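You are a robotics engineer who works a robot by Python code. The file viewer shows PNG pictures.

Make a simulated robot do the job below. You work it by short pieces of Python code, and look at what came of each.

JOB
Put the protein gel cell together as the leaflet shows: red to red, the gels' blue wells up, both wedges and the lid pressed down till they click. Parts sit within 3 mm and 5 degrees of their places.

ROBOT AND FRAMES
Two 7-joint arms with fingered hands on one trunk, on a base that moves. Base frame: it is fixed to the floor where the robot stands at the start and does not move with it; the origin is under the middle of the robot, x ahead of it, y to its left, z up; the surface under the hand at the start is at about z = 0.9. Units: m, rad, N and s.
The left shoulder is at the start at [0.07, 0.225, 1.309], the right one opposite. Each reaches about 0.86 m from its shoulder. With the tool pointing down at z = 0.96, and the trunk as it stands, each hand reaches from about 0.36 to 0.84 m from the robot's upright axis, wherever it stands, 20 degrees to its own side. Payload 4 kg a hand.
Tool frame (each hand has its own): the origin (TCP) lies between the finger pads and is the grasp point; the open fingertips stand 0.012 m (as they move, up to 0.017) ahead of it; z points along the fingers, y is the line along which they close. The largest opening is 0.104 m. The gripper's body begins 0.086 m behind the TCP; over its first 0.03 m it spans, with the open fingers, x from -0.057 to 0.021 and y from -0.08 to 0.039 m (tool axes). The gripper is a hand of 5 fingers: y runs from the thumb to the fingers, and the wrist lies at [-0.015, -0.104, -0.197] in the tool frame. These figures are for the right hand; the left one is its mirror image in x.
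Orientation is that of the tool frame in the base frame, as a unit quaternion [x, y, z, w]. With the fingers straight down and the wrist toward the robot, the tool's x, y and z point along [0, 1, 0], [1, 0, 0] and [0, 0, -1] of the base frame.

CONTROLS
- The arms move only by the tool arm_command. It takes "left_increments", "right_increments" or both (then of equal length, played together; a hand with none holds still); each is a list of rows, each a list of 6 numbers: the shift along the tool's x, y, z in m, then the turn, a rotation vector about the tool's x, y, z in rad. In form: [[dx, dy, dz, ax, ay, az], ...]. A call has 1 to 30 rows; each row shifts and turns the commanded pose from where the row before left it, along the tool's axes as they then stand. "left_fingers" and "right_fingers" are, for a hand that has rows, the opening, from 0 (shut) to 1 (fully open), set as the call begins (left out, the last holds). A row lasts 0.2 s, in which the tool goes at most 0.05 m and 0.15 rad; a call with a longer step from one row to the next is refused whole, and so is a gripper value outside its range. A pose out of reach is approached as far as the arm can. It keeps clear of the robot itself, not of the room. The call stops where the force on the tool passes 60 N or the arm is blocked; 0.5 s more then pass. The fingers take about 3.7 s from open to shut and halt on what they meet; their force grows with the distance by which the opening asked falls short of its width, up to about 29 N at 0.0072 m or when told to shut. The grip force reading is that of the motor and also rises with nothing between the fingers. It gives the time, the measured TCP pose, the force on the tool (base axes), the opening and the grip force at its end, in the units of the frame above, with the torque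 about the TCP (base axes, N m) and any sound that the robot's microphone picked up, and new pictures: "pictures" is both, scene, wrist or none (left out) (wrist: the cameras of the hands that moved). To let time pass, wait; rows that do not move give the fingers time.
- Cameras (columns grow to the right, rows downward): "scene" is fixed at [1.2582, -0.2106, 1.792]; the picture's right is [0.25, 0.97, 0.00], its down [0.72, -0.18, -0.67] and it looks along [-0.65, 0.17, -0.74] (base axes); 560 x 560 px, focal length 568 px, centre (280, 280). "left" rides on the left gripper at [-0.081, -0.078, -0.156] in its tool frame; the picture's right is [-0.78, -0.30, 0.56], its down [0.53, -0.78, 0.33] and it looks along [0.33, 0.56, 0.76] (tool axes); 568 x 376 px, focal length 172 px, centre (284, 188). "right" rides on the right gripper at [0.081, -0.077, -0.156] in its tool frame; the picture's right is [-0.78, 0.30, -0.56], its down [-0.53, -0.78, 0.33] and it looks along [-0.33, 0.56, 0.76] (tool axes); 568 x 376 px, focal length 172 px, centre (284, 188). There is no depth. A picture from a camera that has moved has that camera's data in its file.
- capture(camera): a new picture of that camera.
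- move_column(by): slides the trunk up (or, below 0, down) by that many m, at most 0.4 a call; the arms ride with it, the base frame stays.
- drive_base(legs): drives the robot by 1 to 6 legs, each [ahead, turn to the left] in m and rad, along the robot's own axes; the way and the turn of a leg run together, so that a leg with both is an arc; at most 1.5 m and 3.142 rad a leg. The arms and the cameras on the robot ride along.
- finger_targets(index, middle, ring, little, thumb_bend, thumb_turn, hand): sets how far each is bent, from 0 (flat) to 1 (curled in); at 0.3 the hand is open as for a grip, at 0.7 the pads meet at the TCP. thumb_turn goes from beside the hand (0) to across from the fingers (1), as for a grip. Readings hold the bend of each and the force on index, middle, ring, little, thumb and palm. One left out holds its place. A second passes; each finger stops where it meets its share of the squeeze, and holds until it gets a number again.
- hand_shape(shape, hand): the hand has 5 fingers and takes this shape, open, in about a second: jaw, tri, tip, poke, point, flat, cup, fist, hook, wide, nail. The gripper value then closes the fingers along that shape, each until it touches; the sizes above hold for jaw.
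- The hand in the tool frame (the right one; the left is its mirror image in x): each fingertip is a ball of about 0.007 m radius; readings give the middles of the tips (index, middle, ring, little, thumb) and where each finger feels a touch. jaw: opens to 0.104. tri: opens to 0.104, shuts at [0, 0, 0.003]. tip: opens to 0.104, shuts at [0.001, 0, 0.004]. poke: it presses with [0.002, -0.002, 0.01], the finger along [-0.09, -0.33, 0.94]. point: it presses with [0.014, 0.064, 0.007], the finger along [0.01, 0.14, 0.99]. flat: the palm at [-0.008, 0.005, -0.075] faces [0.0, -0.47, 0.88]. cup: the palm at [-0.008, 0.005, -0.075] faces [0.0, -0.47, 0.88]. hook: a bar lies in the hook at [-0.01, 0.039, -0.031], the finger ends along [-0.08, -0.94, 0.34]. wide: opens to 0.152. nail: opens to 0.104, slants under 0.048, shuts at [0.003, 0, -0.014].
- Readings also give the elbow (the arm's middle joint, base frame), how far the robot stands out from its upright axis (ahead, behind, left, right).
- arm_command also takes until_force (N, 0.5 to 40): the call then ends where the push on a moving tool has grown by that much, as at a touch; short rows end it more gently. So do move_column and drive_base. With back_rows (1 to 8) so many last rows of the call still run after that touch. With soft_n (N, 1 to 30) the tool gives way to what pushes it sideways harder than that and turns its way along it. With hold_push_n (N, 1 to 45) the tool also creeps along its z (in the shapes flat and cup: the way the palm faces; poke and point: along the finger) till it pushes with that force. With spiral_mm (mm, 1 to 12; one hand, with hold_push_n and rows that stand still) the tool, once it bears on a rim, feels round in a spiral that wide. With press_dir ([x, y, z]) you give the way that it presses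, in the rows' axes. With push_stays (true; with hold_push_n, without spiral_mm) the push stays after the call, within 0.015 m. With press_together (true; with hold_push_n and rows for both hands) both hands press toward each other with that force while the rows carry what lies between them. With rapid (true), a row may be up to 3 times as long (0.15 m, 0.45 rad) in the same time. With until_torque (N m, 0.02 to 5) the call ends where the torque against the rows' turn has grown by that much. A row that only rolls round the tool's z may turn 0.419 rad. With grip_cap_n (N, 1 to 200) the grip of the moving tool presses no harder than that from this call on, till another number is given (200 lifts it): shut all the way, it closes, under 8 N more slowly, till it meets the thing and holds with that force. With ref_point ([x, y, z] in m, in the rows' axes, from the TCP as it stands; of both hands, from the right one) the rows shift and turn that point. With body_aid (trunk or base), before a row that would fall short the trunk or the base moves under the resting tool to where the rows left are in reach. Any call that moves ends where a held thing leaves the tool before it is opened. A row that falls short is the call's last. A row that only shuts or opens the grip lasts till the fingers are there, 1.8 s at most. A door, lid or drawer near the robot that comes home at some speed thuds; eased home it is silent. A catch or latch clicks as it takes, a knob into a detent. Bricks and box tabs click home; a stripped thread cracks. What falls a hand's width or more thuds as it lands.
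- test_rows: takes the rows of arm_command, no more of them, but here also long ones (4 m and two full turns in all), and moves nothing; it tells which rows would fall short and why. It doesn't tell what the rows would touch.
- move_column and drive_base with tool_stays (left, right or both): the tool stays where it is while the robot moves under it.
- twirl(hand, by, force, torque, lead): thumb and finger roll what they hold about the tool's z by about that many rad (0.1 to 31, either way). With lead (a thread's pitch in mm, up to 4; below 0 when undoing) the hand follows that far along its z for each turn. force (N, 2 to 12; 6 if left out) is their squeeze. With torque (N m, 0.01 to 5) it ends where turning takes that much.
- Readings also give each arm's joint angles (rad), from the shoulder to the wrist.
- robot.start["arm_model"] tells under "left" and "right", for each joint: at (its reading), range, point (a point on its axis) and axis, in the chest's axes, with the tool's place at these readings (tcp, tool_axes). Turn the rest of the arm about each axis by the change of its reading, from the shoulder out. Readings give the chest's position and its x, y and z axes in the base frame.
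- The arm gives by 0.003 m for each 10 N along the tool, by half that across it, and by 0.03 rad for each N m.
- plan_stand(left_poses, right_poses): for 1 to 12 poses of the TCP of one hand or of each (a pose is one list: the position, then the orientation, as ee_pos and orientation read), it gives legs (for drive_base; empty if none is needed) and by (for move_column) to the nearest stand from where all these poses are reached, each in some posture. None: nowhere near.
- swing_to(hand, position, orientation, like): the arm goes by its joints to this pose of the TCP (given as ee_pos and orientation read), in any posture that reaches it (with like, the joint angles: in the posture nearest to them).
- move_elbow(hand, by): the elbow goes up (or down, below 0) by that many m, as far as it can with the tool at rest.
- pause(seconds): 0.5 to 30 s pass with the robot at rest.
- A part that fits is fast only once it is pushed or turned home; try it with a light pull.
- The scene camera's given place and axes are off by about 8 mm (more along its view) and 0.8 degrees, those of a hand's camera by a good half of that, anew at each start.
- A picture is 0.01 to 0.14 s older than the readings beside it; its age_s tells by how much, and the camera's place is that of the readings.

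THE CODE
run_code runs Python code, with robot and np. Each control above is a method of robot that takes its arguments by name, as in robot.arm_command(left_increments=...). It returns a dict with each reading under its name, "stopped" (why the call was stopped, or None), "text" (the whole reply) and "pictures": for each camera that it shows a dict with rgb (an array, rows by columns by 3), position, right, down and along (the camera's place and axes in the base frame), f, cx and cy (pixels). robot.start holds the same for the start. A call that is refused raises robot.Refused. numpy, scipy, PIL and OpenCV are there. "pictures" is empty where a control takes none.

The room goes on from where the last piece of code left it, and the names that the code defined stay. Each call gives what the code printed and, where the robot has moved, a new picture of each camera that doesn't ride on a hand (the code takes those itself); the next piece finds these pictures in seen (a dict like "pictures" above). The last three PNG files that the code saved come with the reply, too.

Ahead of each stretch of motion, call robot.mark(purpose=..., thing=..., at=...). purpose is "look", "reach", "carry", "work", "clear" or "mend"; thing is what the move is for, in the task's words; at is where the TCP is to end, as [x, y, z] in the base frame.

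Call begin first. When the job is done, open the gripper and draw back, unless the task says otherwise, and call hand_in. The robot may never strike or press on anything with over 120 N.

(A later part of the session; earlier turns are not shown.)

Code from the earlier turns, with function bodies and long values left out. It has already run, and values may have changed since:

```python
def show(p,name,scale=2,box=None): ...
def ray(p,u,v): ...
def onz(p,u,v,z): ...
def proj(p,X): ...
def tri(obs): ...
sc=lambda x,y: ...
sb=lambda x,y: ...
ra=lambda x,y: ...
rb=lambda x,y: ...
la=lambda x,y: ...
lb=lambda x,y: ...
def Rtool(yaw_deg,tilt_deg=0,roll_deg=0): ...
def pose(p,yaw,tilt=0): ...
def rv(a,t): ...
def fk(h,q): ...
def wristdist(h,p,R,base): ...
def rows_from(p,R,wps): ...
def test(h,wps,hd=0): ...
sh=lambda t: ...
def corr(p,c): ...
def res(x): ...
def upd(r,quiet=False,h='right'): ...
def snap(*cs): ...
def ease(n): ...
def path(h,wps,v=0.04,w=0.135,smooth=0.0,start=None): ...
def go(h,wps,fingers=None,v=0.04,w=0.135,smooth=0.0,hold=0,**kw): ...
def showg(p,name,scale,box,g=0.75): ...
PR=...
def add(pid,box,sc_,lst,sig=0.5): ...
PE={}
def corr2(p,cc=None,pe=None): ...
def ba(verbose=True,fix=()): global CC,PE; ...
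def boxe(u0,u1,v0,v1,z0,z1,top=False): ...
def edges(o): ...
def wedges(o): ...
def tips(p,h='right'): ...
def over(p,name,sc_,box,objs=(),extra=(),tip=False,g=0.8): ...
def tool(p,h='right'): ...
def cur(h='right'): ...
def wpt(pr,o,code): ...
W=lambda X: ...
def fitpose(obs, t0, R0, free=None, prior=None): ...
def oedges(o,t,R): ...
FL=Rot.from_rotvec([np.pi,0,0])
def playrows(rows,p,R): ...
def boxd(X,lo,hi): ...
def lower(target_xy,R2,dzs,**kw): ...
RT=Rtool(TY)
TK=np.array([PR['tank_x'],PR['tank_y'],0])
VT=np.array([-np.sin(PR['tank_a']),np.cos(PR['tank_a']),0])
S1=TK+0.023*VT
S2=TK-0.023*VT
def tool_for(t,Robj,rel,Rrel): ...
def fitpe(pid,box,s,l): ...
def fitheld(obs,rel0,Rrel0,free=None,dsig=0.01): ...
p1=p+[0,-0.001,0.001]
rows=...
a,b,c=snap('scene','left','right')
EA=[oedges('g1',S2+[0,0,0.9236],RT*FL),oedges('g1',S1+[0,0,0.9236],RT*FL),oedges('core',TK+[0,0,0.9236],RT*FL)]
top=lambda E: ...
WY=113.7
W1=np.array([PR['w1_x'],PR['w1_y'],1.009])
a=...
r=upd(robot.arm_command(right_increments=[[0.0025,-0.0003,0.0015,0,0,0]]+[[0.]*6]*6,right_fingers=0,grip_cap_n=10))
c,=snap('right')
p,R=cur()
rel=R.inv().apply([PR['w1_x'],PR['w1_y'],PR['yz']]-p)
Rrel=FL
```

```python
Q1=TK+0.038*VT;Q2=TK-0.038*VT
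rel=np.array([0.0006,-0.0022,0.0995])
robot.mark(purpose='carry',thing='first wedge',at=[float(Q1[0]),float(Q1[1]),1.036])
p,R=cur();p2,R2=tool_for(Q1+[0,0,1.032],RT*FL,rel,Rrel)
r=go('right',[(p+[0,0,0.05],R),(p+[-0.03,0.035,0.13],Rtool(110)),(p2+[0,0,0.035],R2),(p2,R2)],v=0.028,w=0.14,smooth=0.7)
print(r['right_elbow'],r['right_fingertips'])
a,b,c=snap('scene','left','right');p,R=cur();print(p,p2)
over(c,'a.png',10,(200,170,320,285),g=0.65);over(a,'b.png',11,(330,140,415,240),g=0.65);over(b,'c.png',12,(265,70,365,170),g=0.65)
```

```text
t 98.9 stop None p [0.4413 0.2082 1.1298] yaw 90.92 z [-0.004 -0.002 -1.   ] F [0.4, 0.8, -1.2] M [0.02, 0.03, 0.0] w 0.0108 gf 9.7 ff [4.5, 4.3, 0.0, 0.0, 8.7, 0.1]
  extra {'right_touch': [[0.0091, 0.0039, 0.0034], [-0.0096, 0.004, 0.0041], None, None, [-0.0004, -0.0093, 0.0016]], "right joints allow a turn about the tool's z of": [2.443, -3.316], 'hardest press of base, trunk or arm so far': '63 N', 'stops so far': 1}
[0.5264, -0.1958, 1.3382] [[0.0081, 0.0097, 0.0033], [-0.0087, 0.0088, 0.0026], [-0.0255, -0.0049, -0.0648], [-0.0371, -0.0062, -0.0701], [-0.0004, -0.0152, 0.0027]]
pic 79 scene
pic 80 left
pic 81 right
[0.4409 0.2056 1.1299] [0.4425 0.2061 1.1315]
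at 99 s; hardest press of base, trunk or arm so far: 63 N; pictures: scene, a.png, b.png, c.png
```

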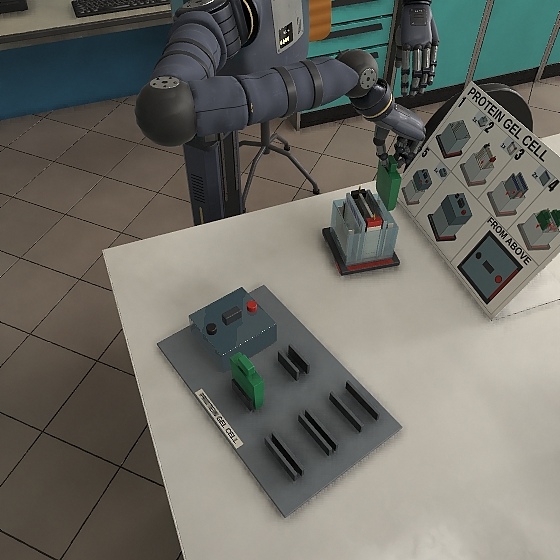

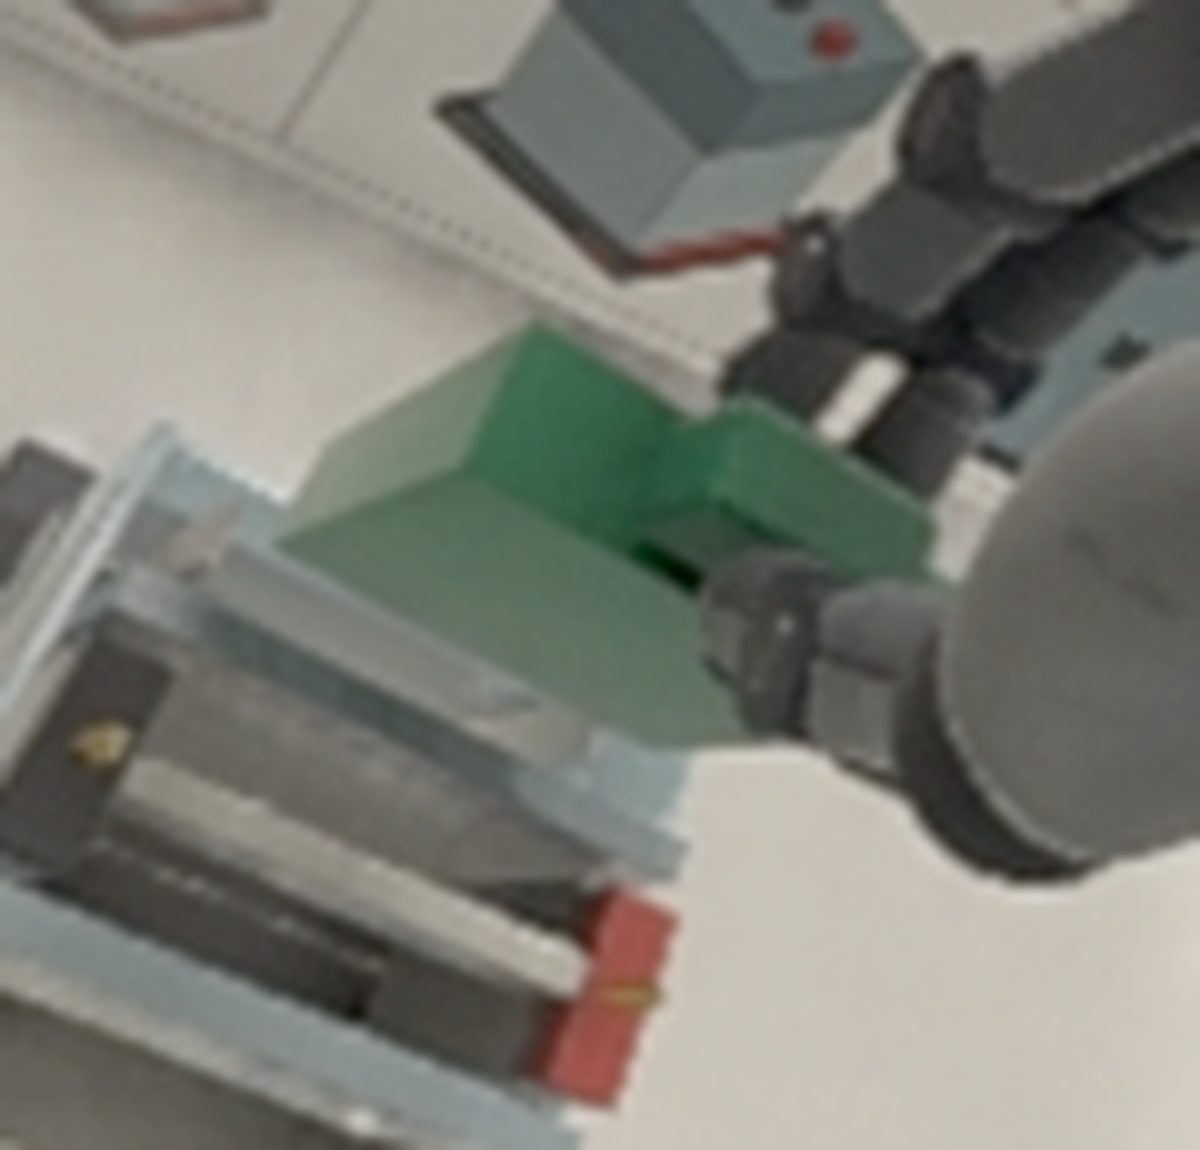

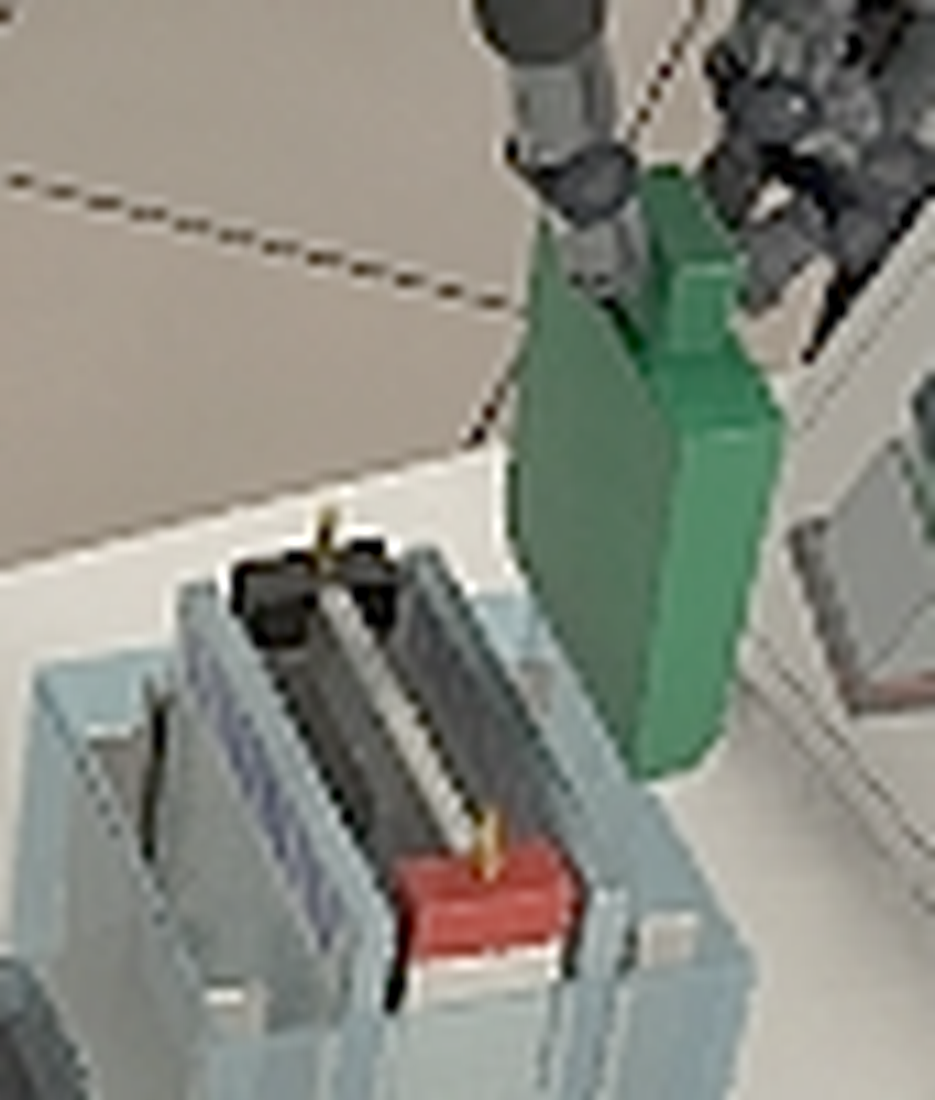

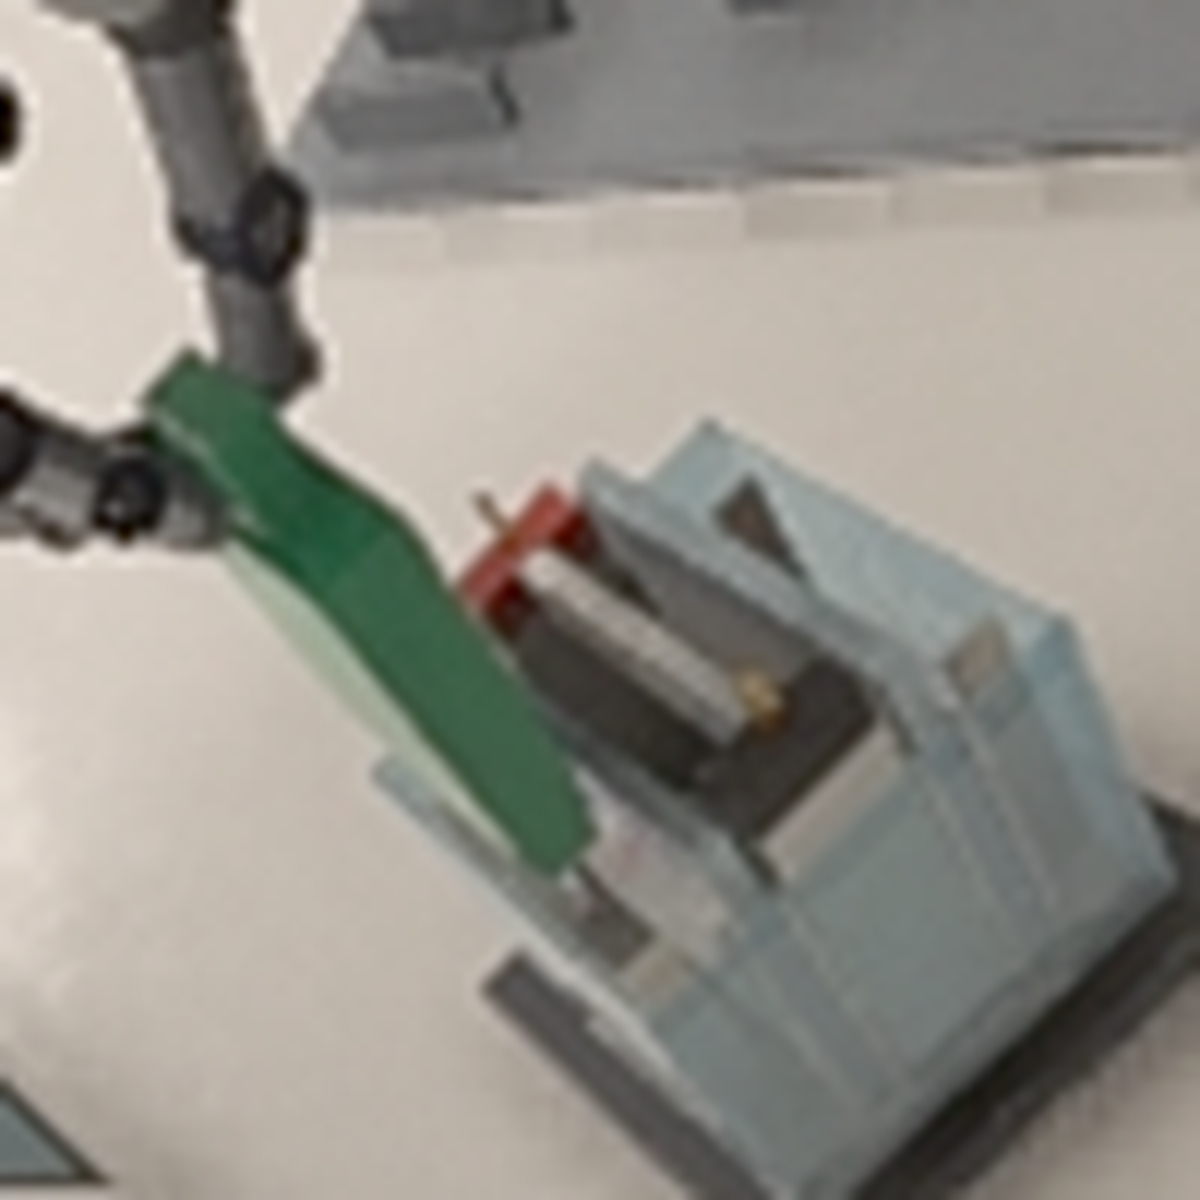

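```python
PR.update(wh=0.921,wa2=0.032,wb2=0.007)
fitpe(81,(200,170),10,[('-ta,tb,tz',162,420),('-ba,bb,bz',22,437)])
fitpe(80,(265,70),12,[('ta,-tb,tz',710,415),('ta,tb,tz',367,775),('-ta,-tb,tz',1070,617),('ba,bb,bz',477,987)])
OG=[(81,(200,170),10,[('wa,-wb,wz',540,316),('wa,wb,wz',462,468),('wa,wb,wh',275,543),('wa,-wb,wh',330,440),('-wa,wb,wh',655,747),('wta,-wtb,wtz',746,392),('-wta,-wtb,wtz',938,515),('wta,wtb,wtz',712,492)]),
(79,(330,140),11,[('-wa,wb,wz',686,437),('-wa,-wb,wz',785,420),('-wta,wtb,wtz',680,272),('-wta,-wtb,wtz',740,264),('-wa2,wb2,yz',635,783),('-wa2,-wb2,yz',700,770),('-wa,-wb,wh',724,735)]),
(80,(265,70),12,[('wa,wb,wz',400,518),('wa,-wb,wz',322,600),('wa2,-wb2,yz',553,883),('wa2,wb2,yz',600,838),('-wta,wtb,wtz',192,345),('-wta,-wtb,wtz',140,402)])]
rel,Rrel=fitheld(OG,rel,Rrel,free=dict(wh=0.921,wa2=0.032,wb2=0.007));print(Q1)
```

```text
pe 81 [ 0.0004  0.0002  0.0002 -0.0003  0.0011 -0.0003] [0.5 0.3 0.8 0.2] [-0.   0.1  0.3  0. ]
pe 80 [ 0.0006 -0.0001 -0.0003  0.0005  0.0018  0.0005] [ 0.6 -0.4  0.6 -0.2  1.1 -0.2  0.7 -0. ] [-0.  -0.2 -0.  -0.   0.4  0.   0.2  0.1]
res [-0.5 -0.   0.  -0.4 -1.   0.9 -0.  -0.7  0.2  0.9  0.5  0.4  0.4 -0.  -0.   0.2 -0.3  0.3  0.5 -0.  -0.7 -0.   0.  -0.4 -0.  -0.1 -0.2 -0.   0.9
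 -0.1  1.  -0.1 -0.2  1.  -0.2  0.4 -0.   0.2 -0.3  0.1 -0.4  0.1]
rel [0.0008 0.0019 0.1008] [-2.0044  1.0051 -0.14  ] {'wh': np.float64(0.9201897717734308), 'wa2': np.float64(0.03113606385194039), 'wb2': np.float64(0.006144006999570879)} [] sd [0.0005 0.0004 0.0003 0.0047 0.0052 0.0065 0.0009 0.0007 0.0005]
world [0.4395 0.2072 1.029 ] [-178.949    -1.3306   -1.8162]
[0.4419 0.2039 0.    ]
at 99 s; hardest press of base, trunk or arm so far: 63 N; pictures: none, as the robot has not moved
```

```python
p,R=cur();p2,R2=tool_for(Q1+[0,0,1.03],RT*FL,rel,Rrel);print(p2-p)
r=lower(p2[:2]+[0,-0.0004],R2,[0.0005,0.002]+[0.003]*12+[0.005]*8+[0.002]*7,until_force=3)
a,b,c=snap('scene','left','right');p,R=cur();print(p,p+R.apply(rel),r['right_fingertips'])
E=oedges('w1',p+R.apply(rel),R*Rrel)
over(c,'a.png',8,(190,150,340,300),['tank'],[E]);over(a,'b.png',11,(325,165,410,265));over(b,'c.png',12,(270,80,370,180))
```

```text
[ 0.     -0.0001  0.001 ]
t 105.0 stop None p [0.4419 0.2071 1.0387] yaw 90.56 z [ 0.0182 -0.0339 -0.9993] F [-0.3, -0.3, 0.4] M [0.02, 0.02, 0.0] w 0.0108 gf 9.5 ff [4.2, 5.3, 0.0, 0.1, 9.3, 0.1]
  extra {'right_touch': [[0.0077, 0.0052, 0.0035], [-0.0093, 0.0045, 0.0038], None, None, [-0.0004, -0.0092, 0.001]], "right joints allow a turn about the tool's z of": [2.269, -3.491], 'hardest press of base, trunk or arm so far': '63 N', 'stops so far': 1}
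pic 82 scene
pic 83 left
pic 84 right
[0.4427 0.2065 1.0387] [0.4439 0.2053 0.9379] [[0.0071, 0.0087, 0.0035], [-0.0087, 0.0088, 0.0043], [-0.026, -0.004, -0.0656], [-0.0371, -0.0062, -0.0701], [0.0003, -0.0152, 0.0014]]
at 105 s; hardest press of base, trunk or arm so far: 63 N; pictures: scene, a.png, b.png, c.png
```

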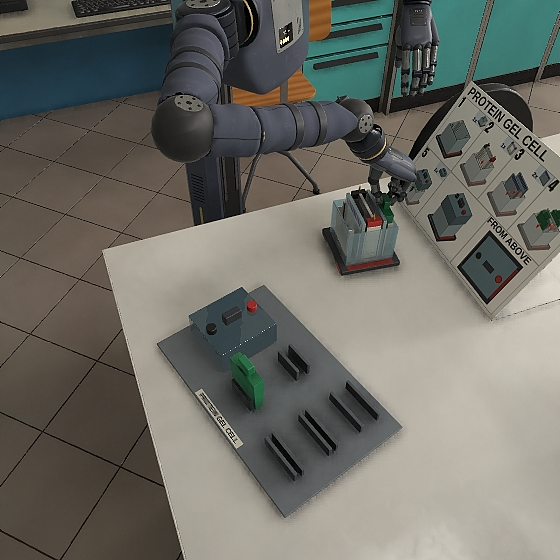

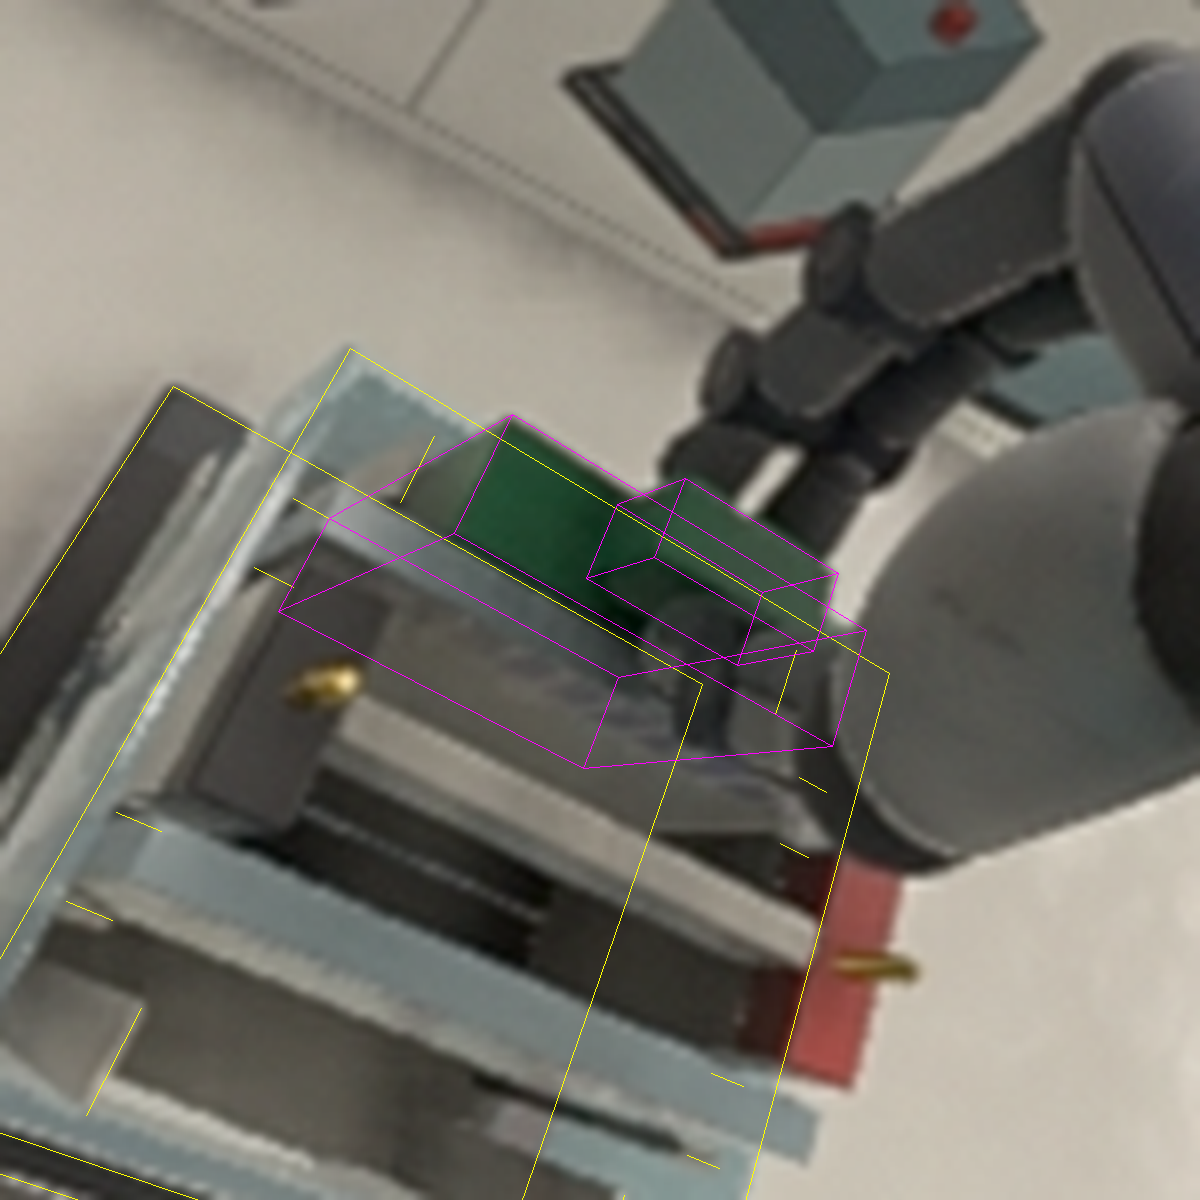

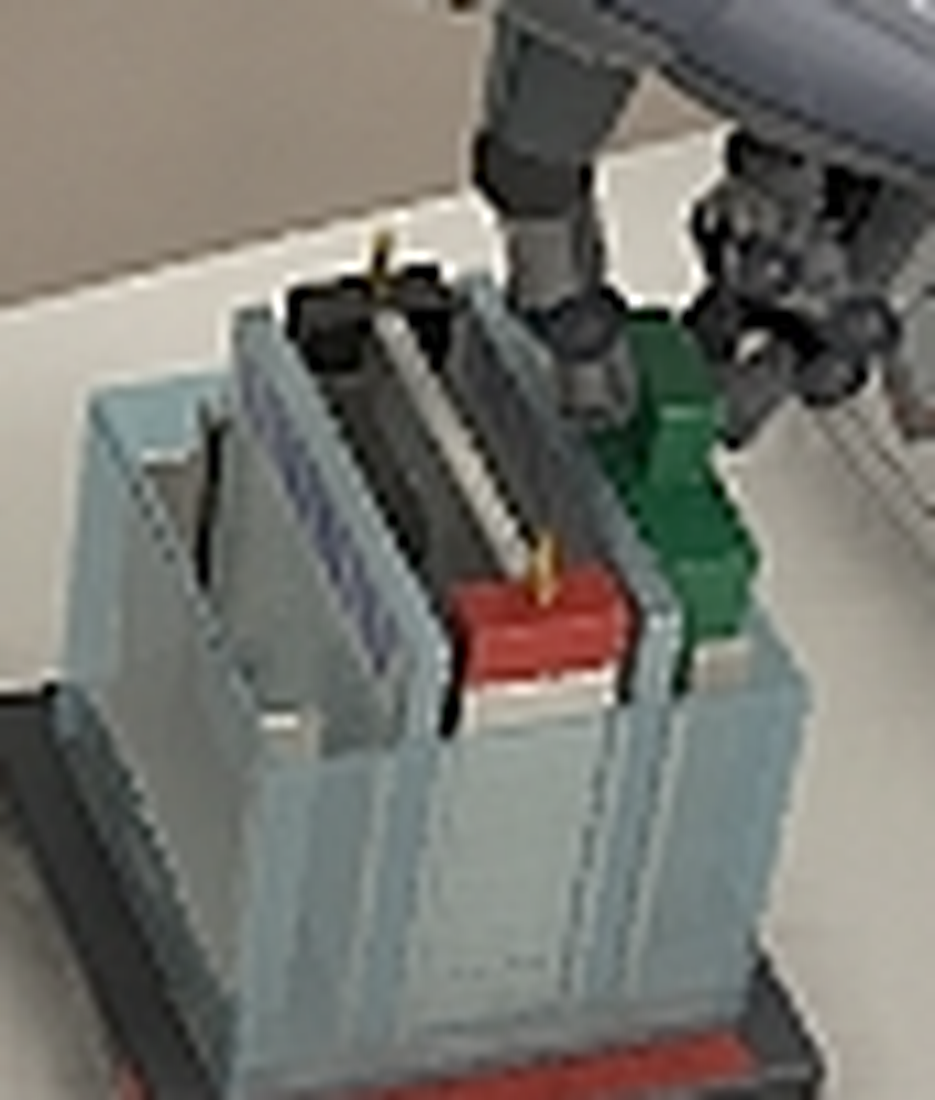

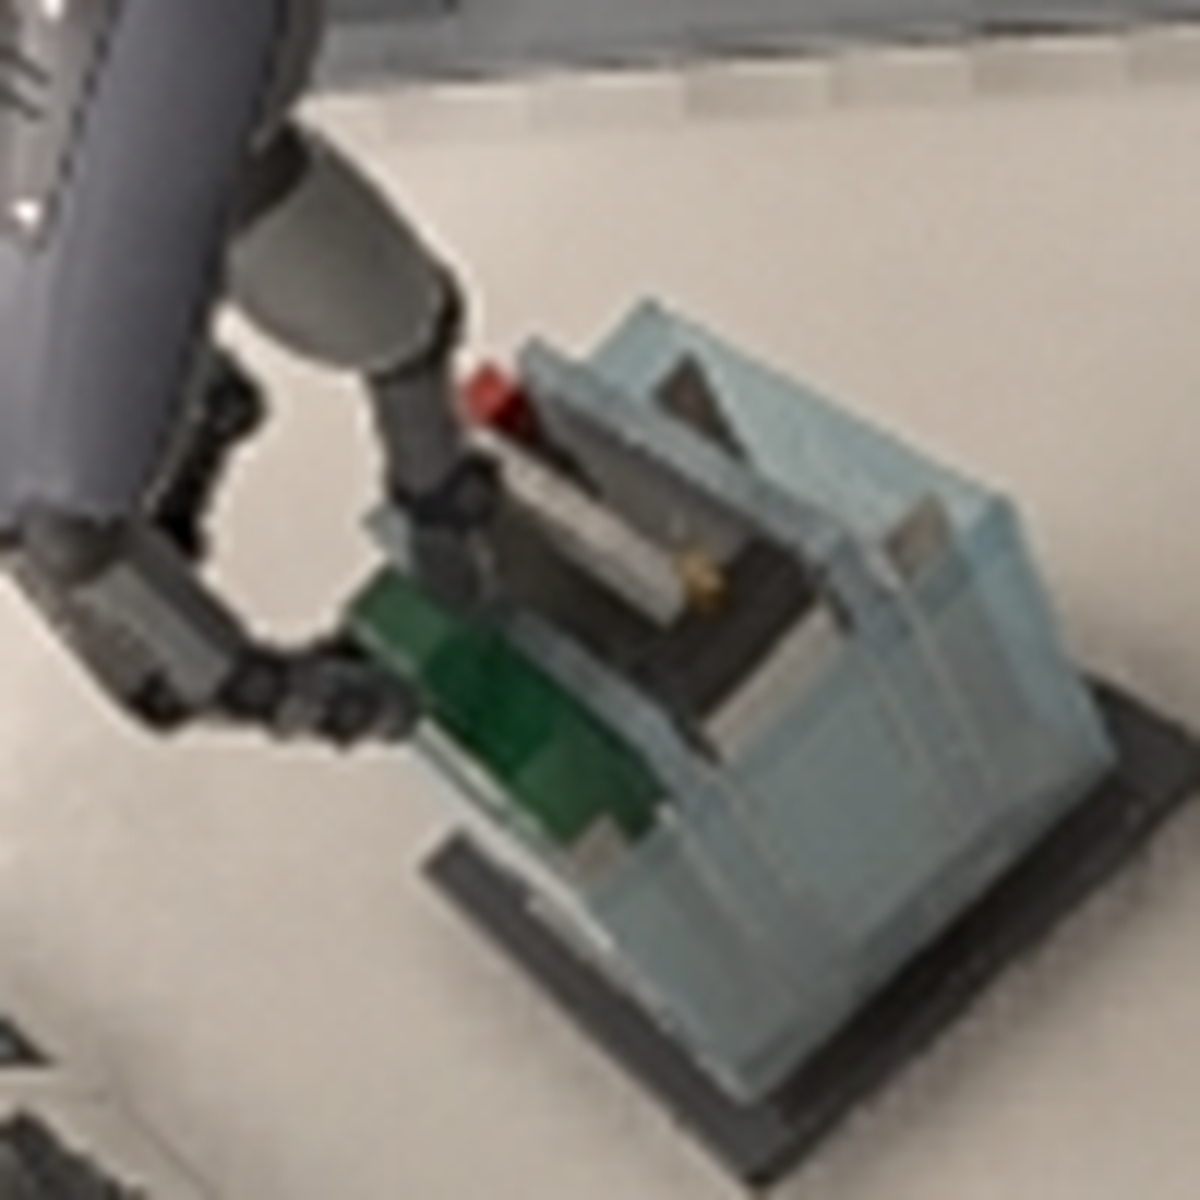

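```python
W2=np.array([PR['w2_x'],PR['w2_y'],1.009]);WY=113.4
p,R=cur()
robot.mark(purpose='clear',thing='first wedge',at=[float(p[0]),float(p[1]),1.075])
r=upd(robot.arm_command(right_increments=[[0.]*6]*3+path('right',[(p+[0,0,0.037],R)],v=0.02),right_fingers=0.3));print([l for l in r['text'].split('\n') if 'sound' in l or 'click' in l or 'heard' in l])
a,b,c=snap('scene','left','right')
E=oedges('w1',Q1+[0,0,0.9236],RT*FL)
over(a,'b.png',11,(325,165,410,265),[],[top(E)])
robot.mark(purpose='reach',thing='second wedge',at=[float(v) for v in W2])
off=np.array([-0.001,-0.0005,-0.0005])
r=go('right',[(W2+off+[0,0,0.066],Rtool(WY)),(W2+off,Rtool(WY))],v=0.03,smooth=0.7)
if r:
    a,b,c=snap('scene','left','right');p,R=cur();print(p,W2,'err tool',R.inv().apply(W2-p),(R.inv()*Rtool(WY)).as_rotvec())
    over(c,'a.png',8,(200,160,340,270),['w2'],tip=True);over(b,'c.png',12,(270,80,370,180),[],[top(E)])
```

```text
t 107.3 stop None p [0.4419 0.2068 1.0763] yaw 90.44 z [ 0.0201 -0.0339 -0.9992] F [-0.1, -0.5, 0.3] M [0.0, -0.02, 0.02] w 0.0296 gf 0.1 ff [0.0, 0.1, 0.1, 0.1, 0.0, 0.0]
  extra {"right joints allow a turn about the tool's z of": [2.269, -3.491], 'hardest press of base, trunk or arm so far': '63 N', 'stops so far': 1}
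[]
pic 85 scene
pic 86 left
pic 87 right
t 111.6 stop None p [ 0.7485 -0.142   1.0105] yaw 112.96 z [-0.0035 -0.0028 -1.    ] F [0.4, 0.3, 0.0] M [0.04, -0.01, 0.05] w 0.0296 gf 0.1 ff [0.1, 0.1, 0.1, 0.0, 0.1, 0.0]
  extra {"right joints allow a turn about the tool's z of": [4.887, -0.524], 'hardest press of base, trunk or arm so far': '63 N', 'stops so far': 1}
pic 88 scene
pic 89 left
pic 90 right
[ 0.7485 -0.1448  1.01  ] [ 0.7493 -0.1436  1.009 ] err tool [-0.0012  0.0008  0.001 ] [-0.0019 -0.0045 -0.0071]
at 112 s; hardest press of base, trunk or arm so far: 63 N; pictures: scene, b.png, a.png, c.png
```

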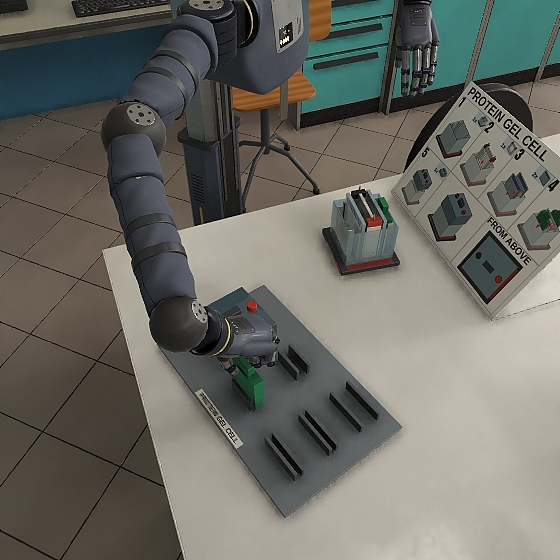

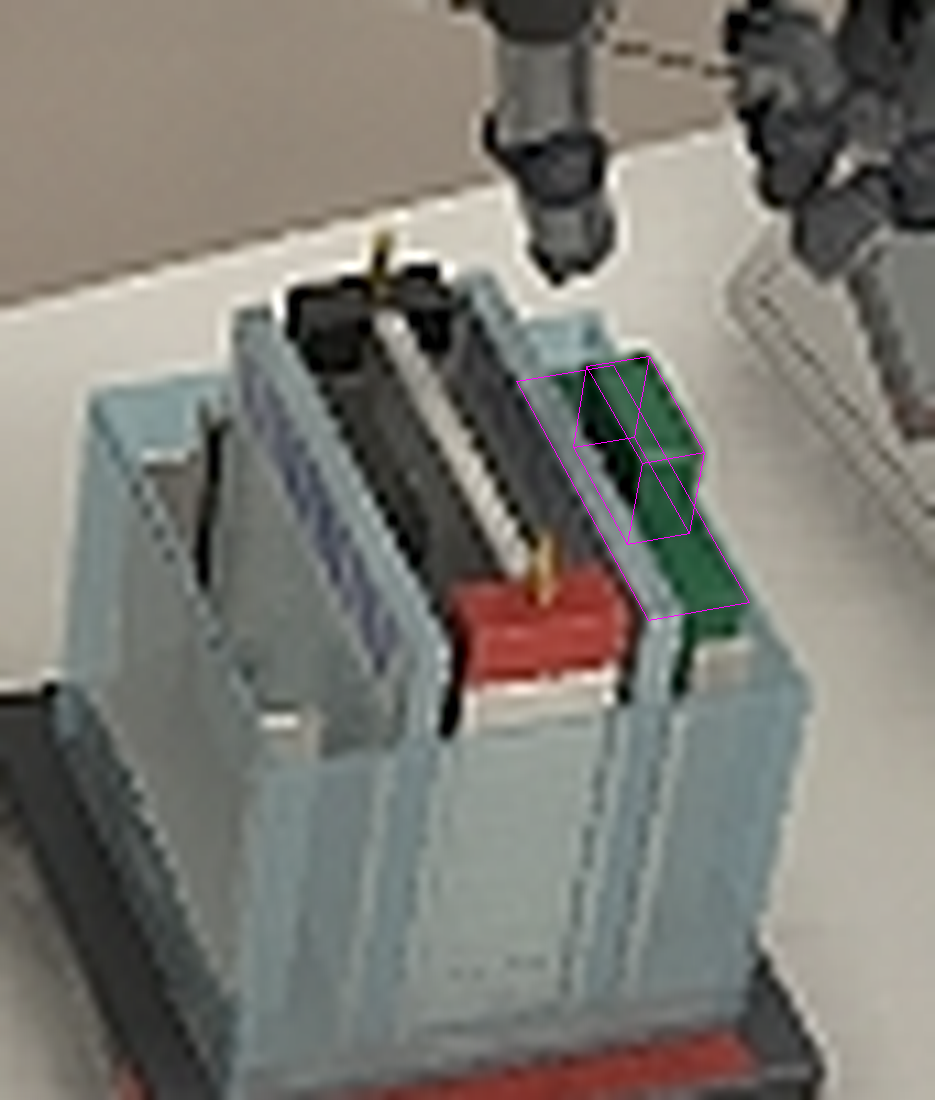

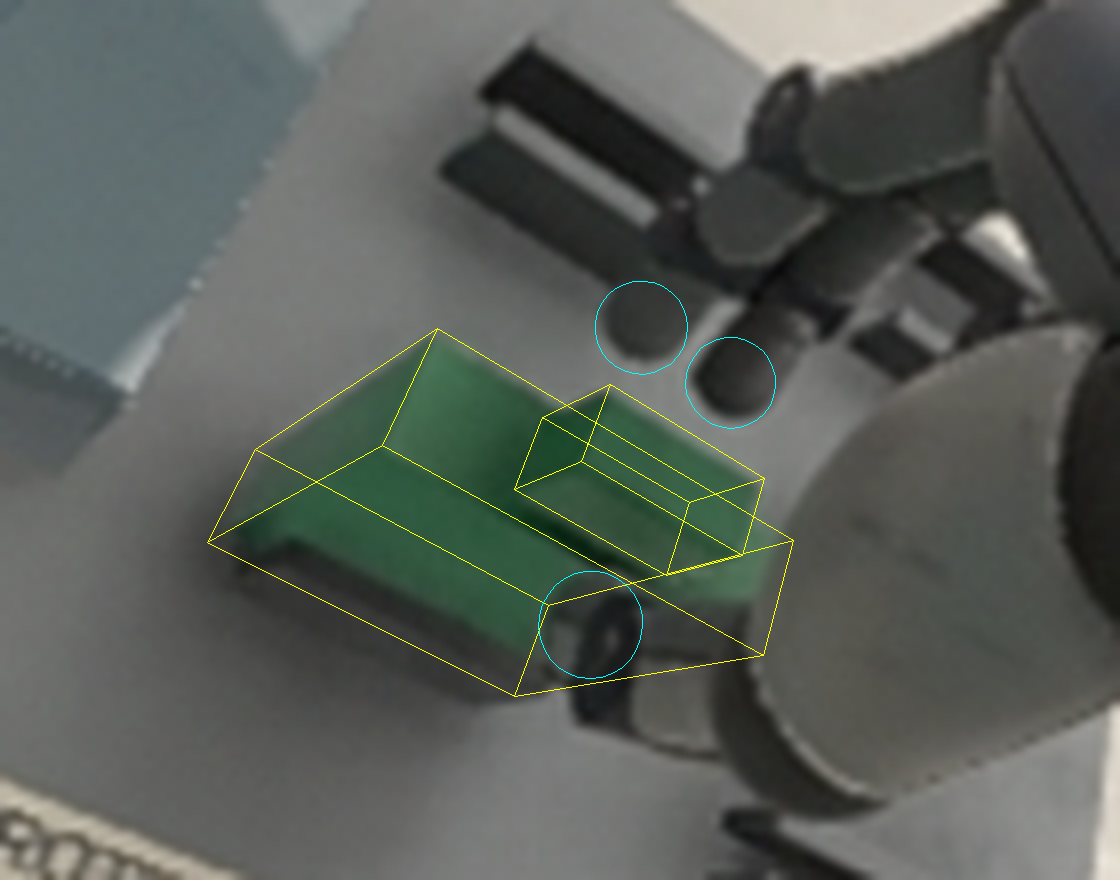

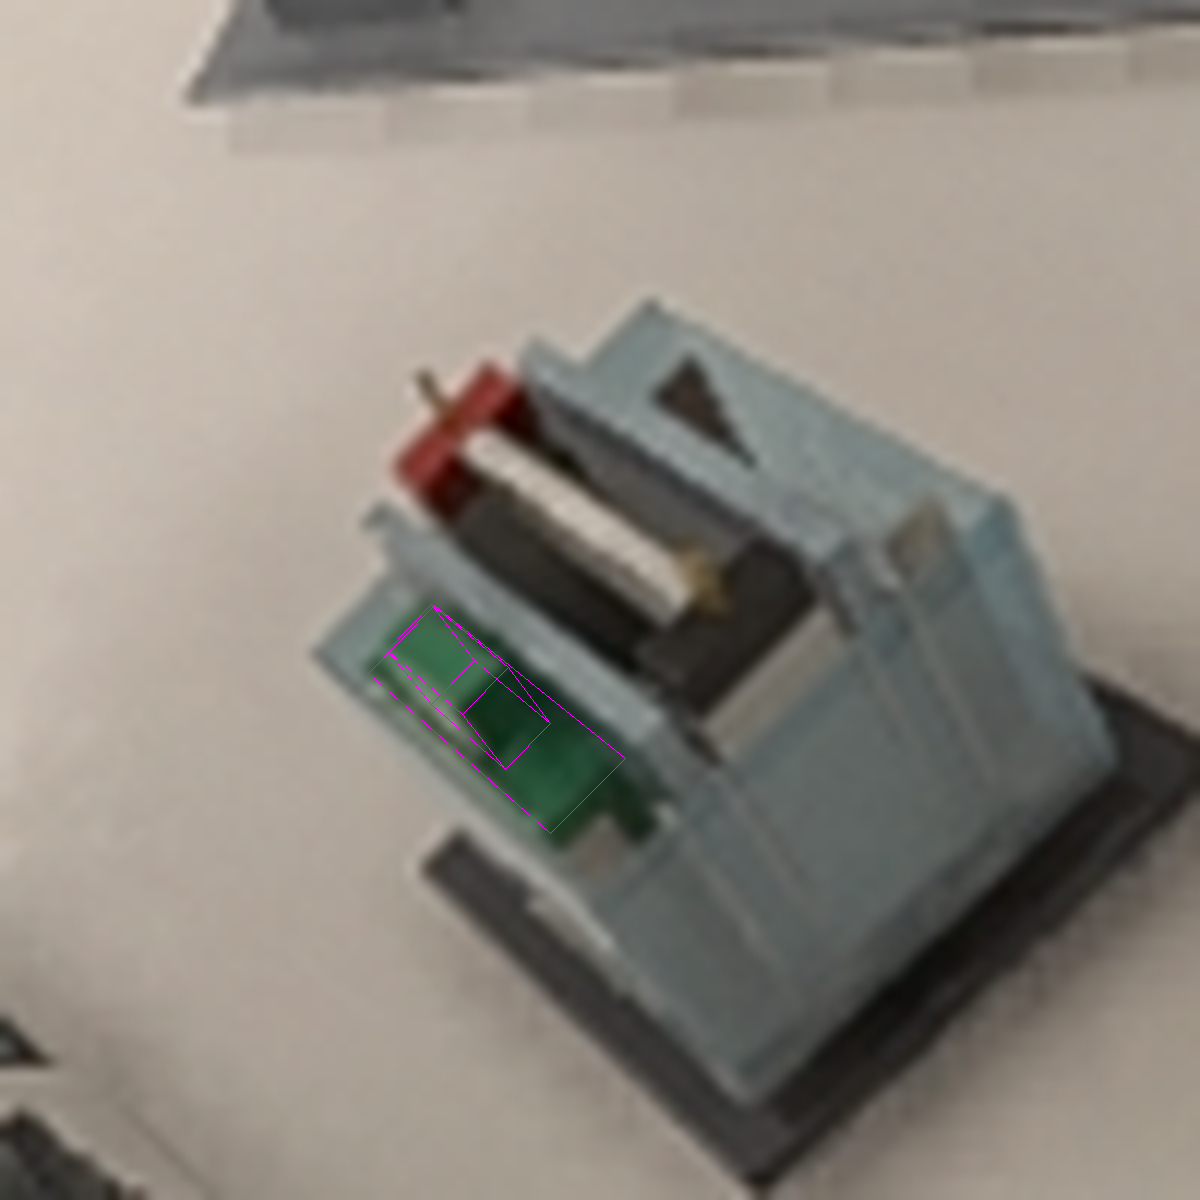

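```python
r=upd(robot.arm_command(right_increments=[[0.]*6],right_fingers=0,grip_cap_n=10));print(r['right_fingertips'])
c,=snap('right');p,R=cur();rel=R.inv().apply([PR['w2_x'],PR['w2_y'],PR['yz']]-p)+[0,-0.001,0];Rrel=FL;print(rel)
ff=r['right_finger forces']
if min(ff[0],ff[1])>2 and ff[4]>6:
    robot.mark(purpose='carry',thing='second wedge',at=[float(Q2[0]),float(Q2[1]),1.037])
    p2,R2=tool_for(Q2+[0,0,1.033],RT*FL,rel,Rrel)
    r=go('right',[(p+[0,0,0.06],R),(p+[-0.03,0.035,0.125],Rtool(110)),(p2+[0,0,0.025],R2),(p2,R2)],v=0.028,w=0.14,smooth=0.7)
    print(r['right_elbow'],r['right_fingertips'])
    a,b,c=snap('scene','left','right');p,R=cur();print(p,p2)
    over(c,'a.png',10,(200,165,320,280),g=0.65);over(a,'b.png',11,(310,145,395,245),g=0.65);over(b,'c.png',12,(280,50,380,150),g=0.65)
```

```text
t 113.3 stop None p [ 0.7484 -0.1417  1.0105] yaw 112.96 z [-0.0016 -0.0024 -1.    ] F [0.1, 0.2, 0.3] M [0.0, 0.0, -0.04] w 0.009 gf 9.9 ff [4.7, 4.6, 0.0, 0.1, 9.1, 0.0]
  extra {'left_mean force': [-0.04, 0.13, -0.1], 'right_mean force': [-0.02, 0.17, 0.14], 'right_touch': [[0.008, 0.0061, 0.004], [-0.0081, 0.0078, 0.0045], None, None, [-0.0002, -0.0078, 0.0038]], "right joints allow a turn about the tool's z of": [4.887, -0.524], 'hardest press of base, trunk or arm so far': '63 N', 'stops so far': 1}
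[[0.0083, 0.0123, 0.0032], [-0.008, 0.0119, 0.0044], [-0.0247, -0.0064, -0.0598], [-0.0359, -0.0084, -0.0656], [-0.0002, -0.0125, 0.0034]]
pic 91 right
[-0.0016 -0.0004  0.1009]
t 117.9 stop None p [0.4381 0.1261 1.1318] yaw 91.49 z [ 0.004   0.0001 -1.    ] F [0.0, -0.1, 0.2] M [-0.01, 0.03, 0.01] w 0.0093 gf 9.8 ff [4.2, 4.6, 0.1, 0.1, 8.7, 0.1]
  extra {'right_touch': [[0.0082, 0.0075, 0.0035], [-0.009, 0.0061, 0.0042], None, None, [-0.0005, -0.0067, 0.0032]], "right joints allow a turn about the tool's z of": [0.349, -3.491], 'hardest press of base, trunk or arm so far': '63 N', 'stops so far': 1}
[0.4879, -0.287, 1.3137] [[0.0083, 0.0123, 0.0032], [-0.0085, 0.0118, 0.0033], [-0.025, -0.0044, -0.0663], [-0.0363, -0.0049, -0.0704], [-0.0006, -0.0119, 0.0032]]
pic 92 scene
pic 93 left
pic 94 right
[0.4386 0.1248 1.1319] [0.4413 0.1283 1.1339]
at 118 s; hardest press of base, trunk or arm so far: 63 N; pictures: scene, a.png, b.png, c.png
```

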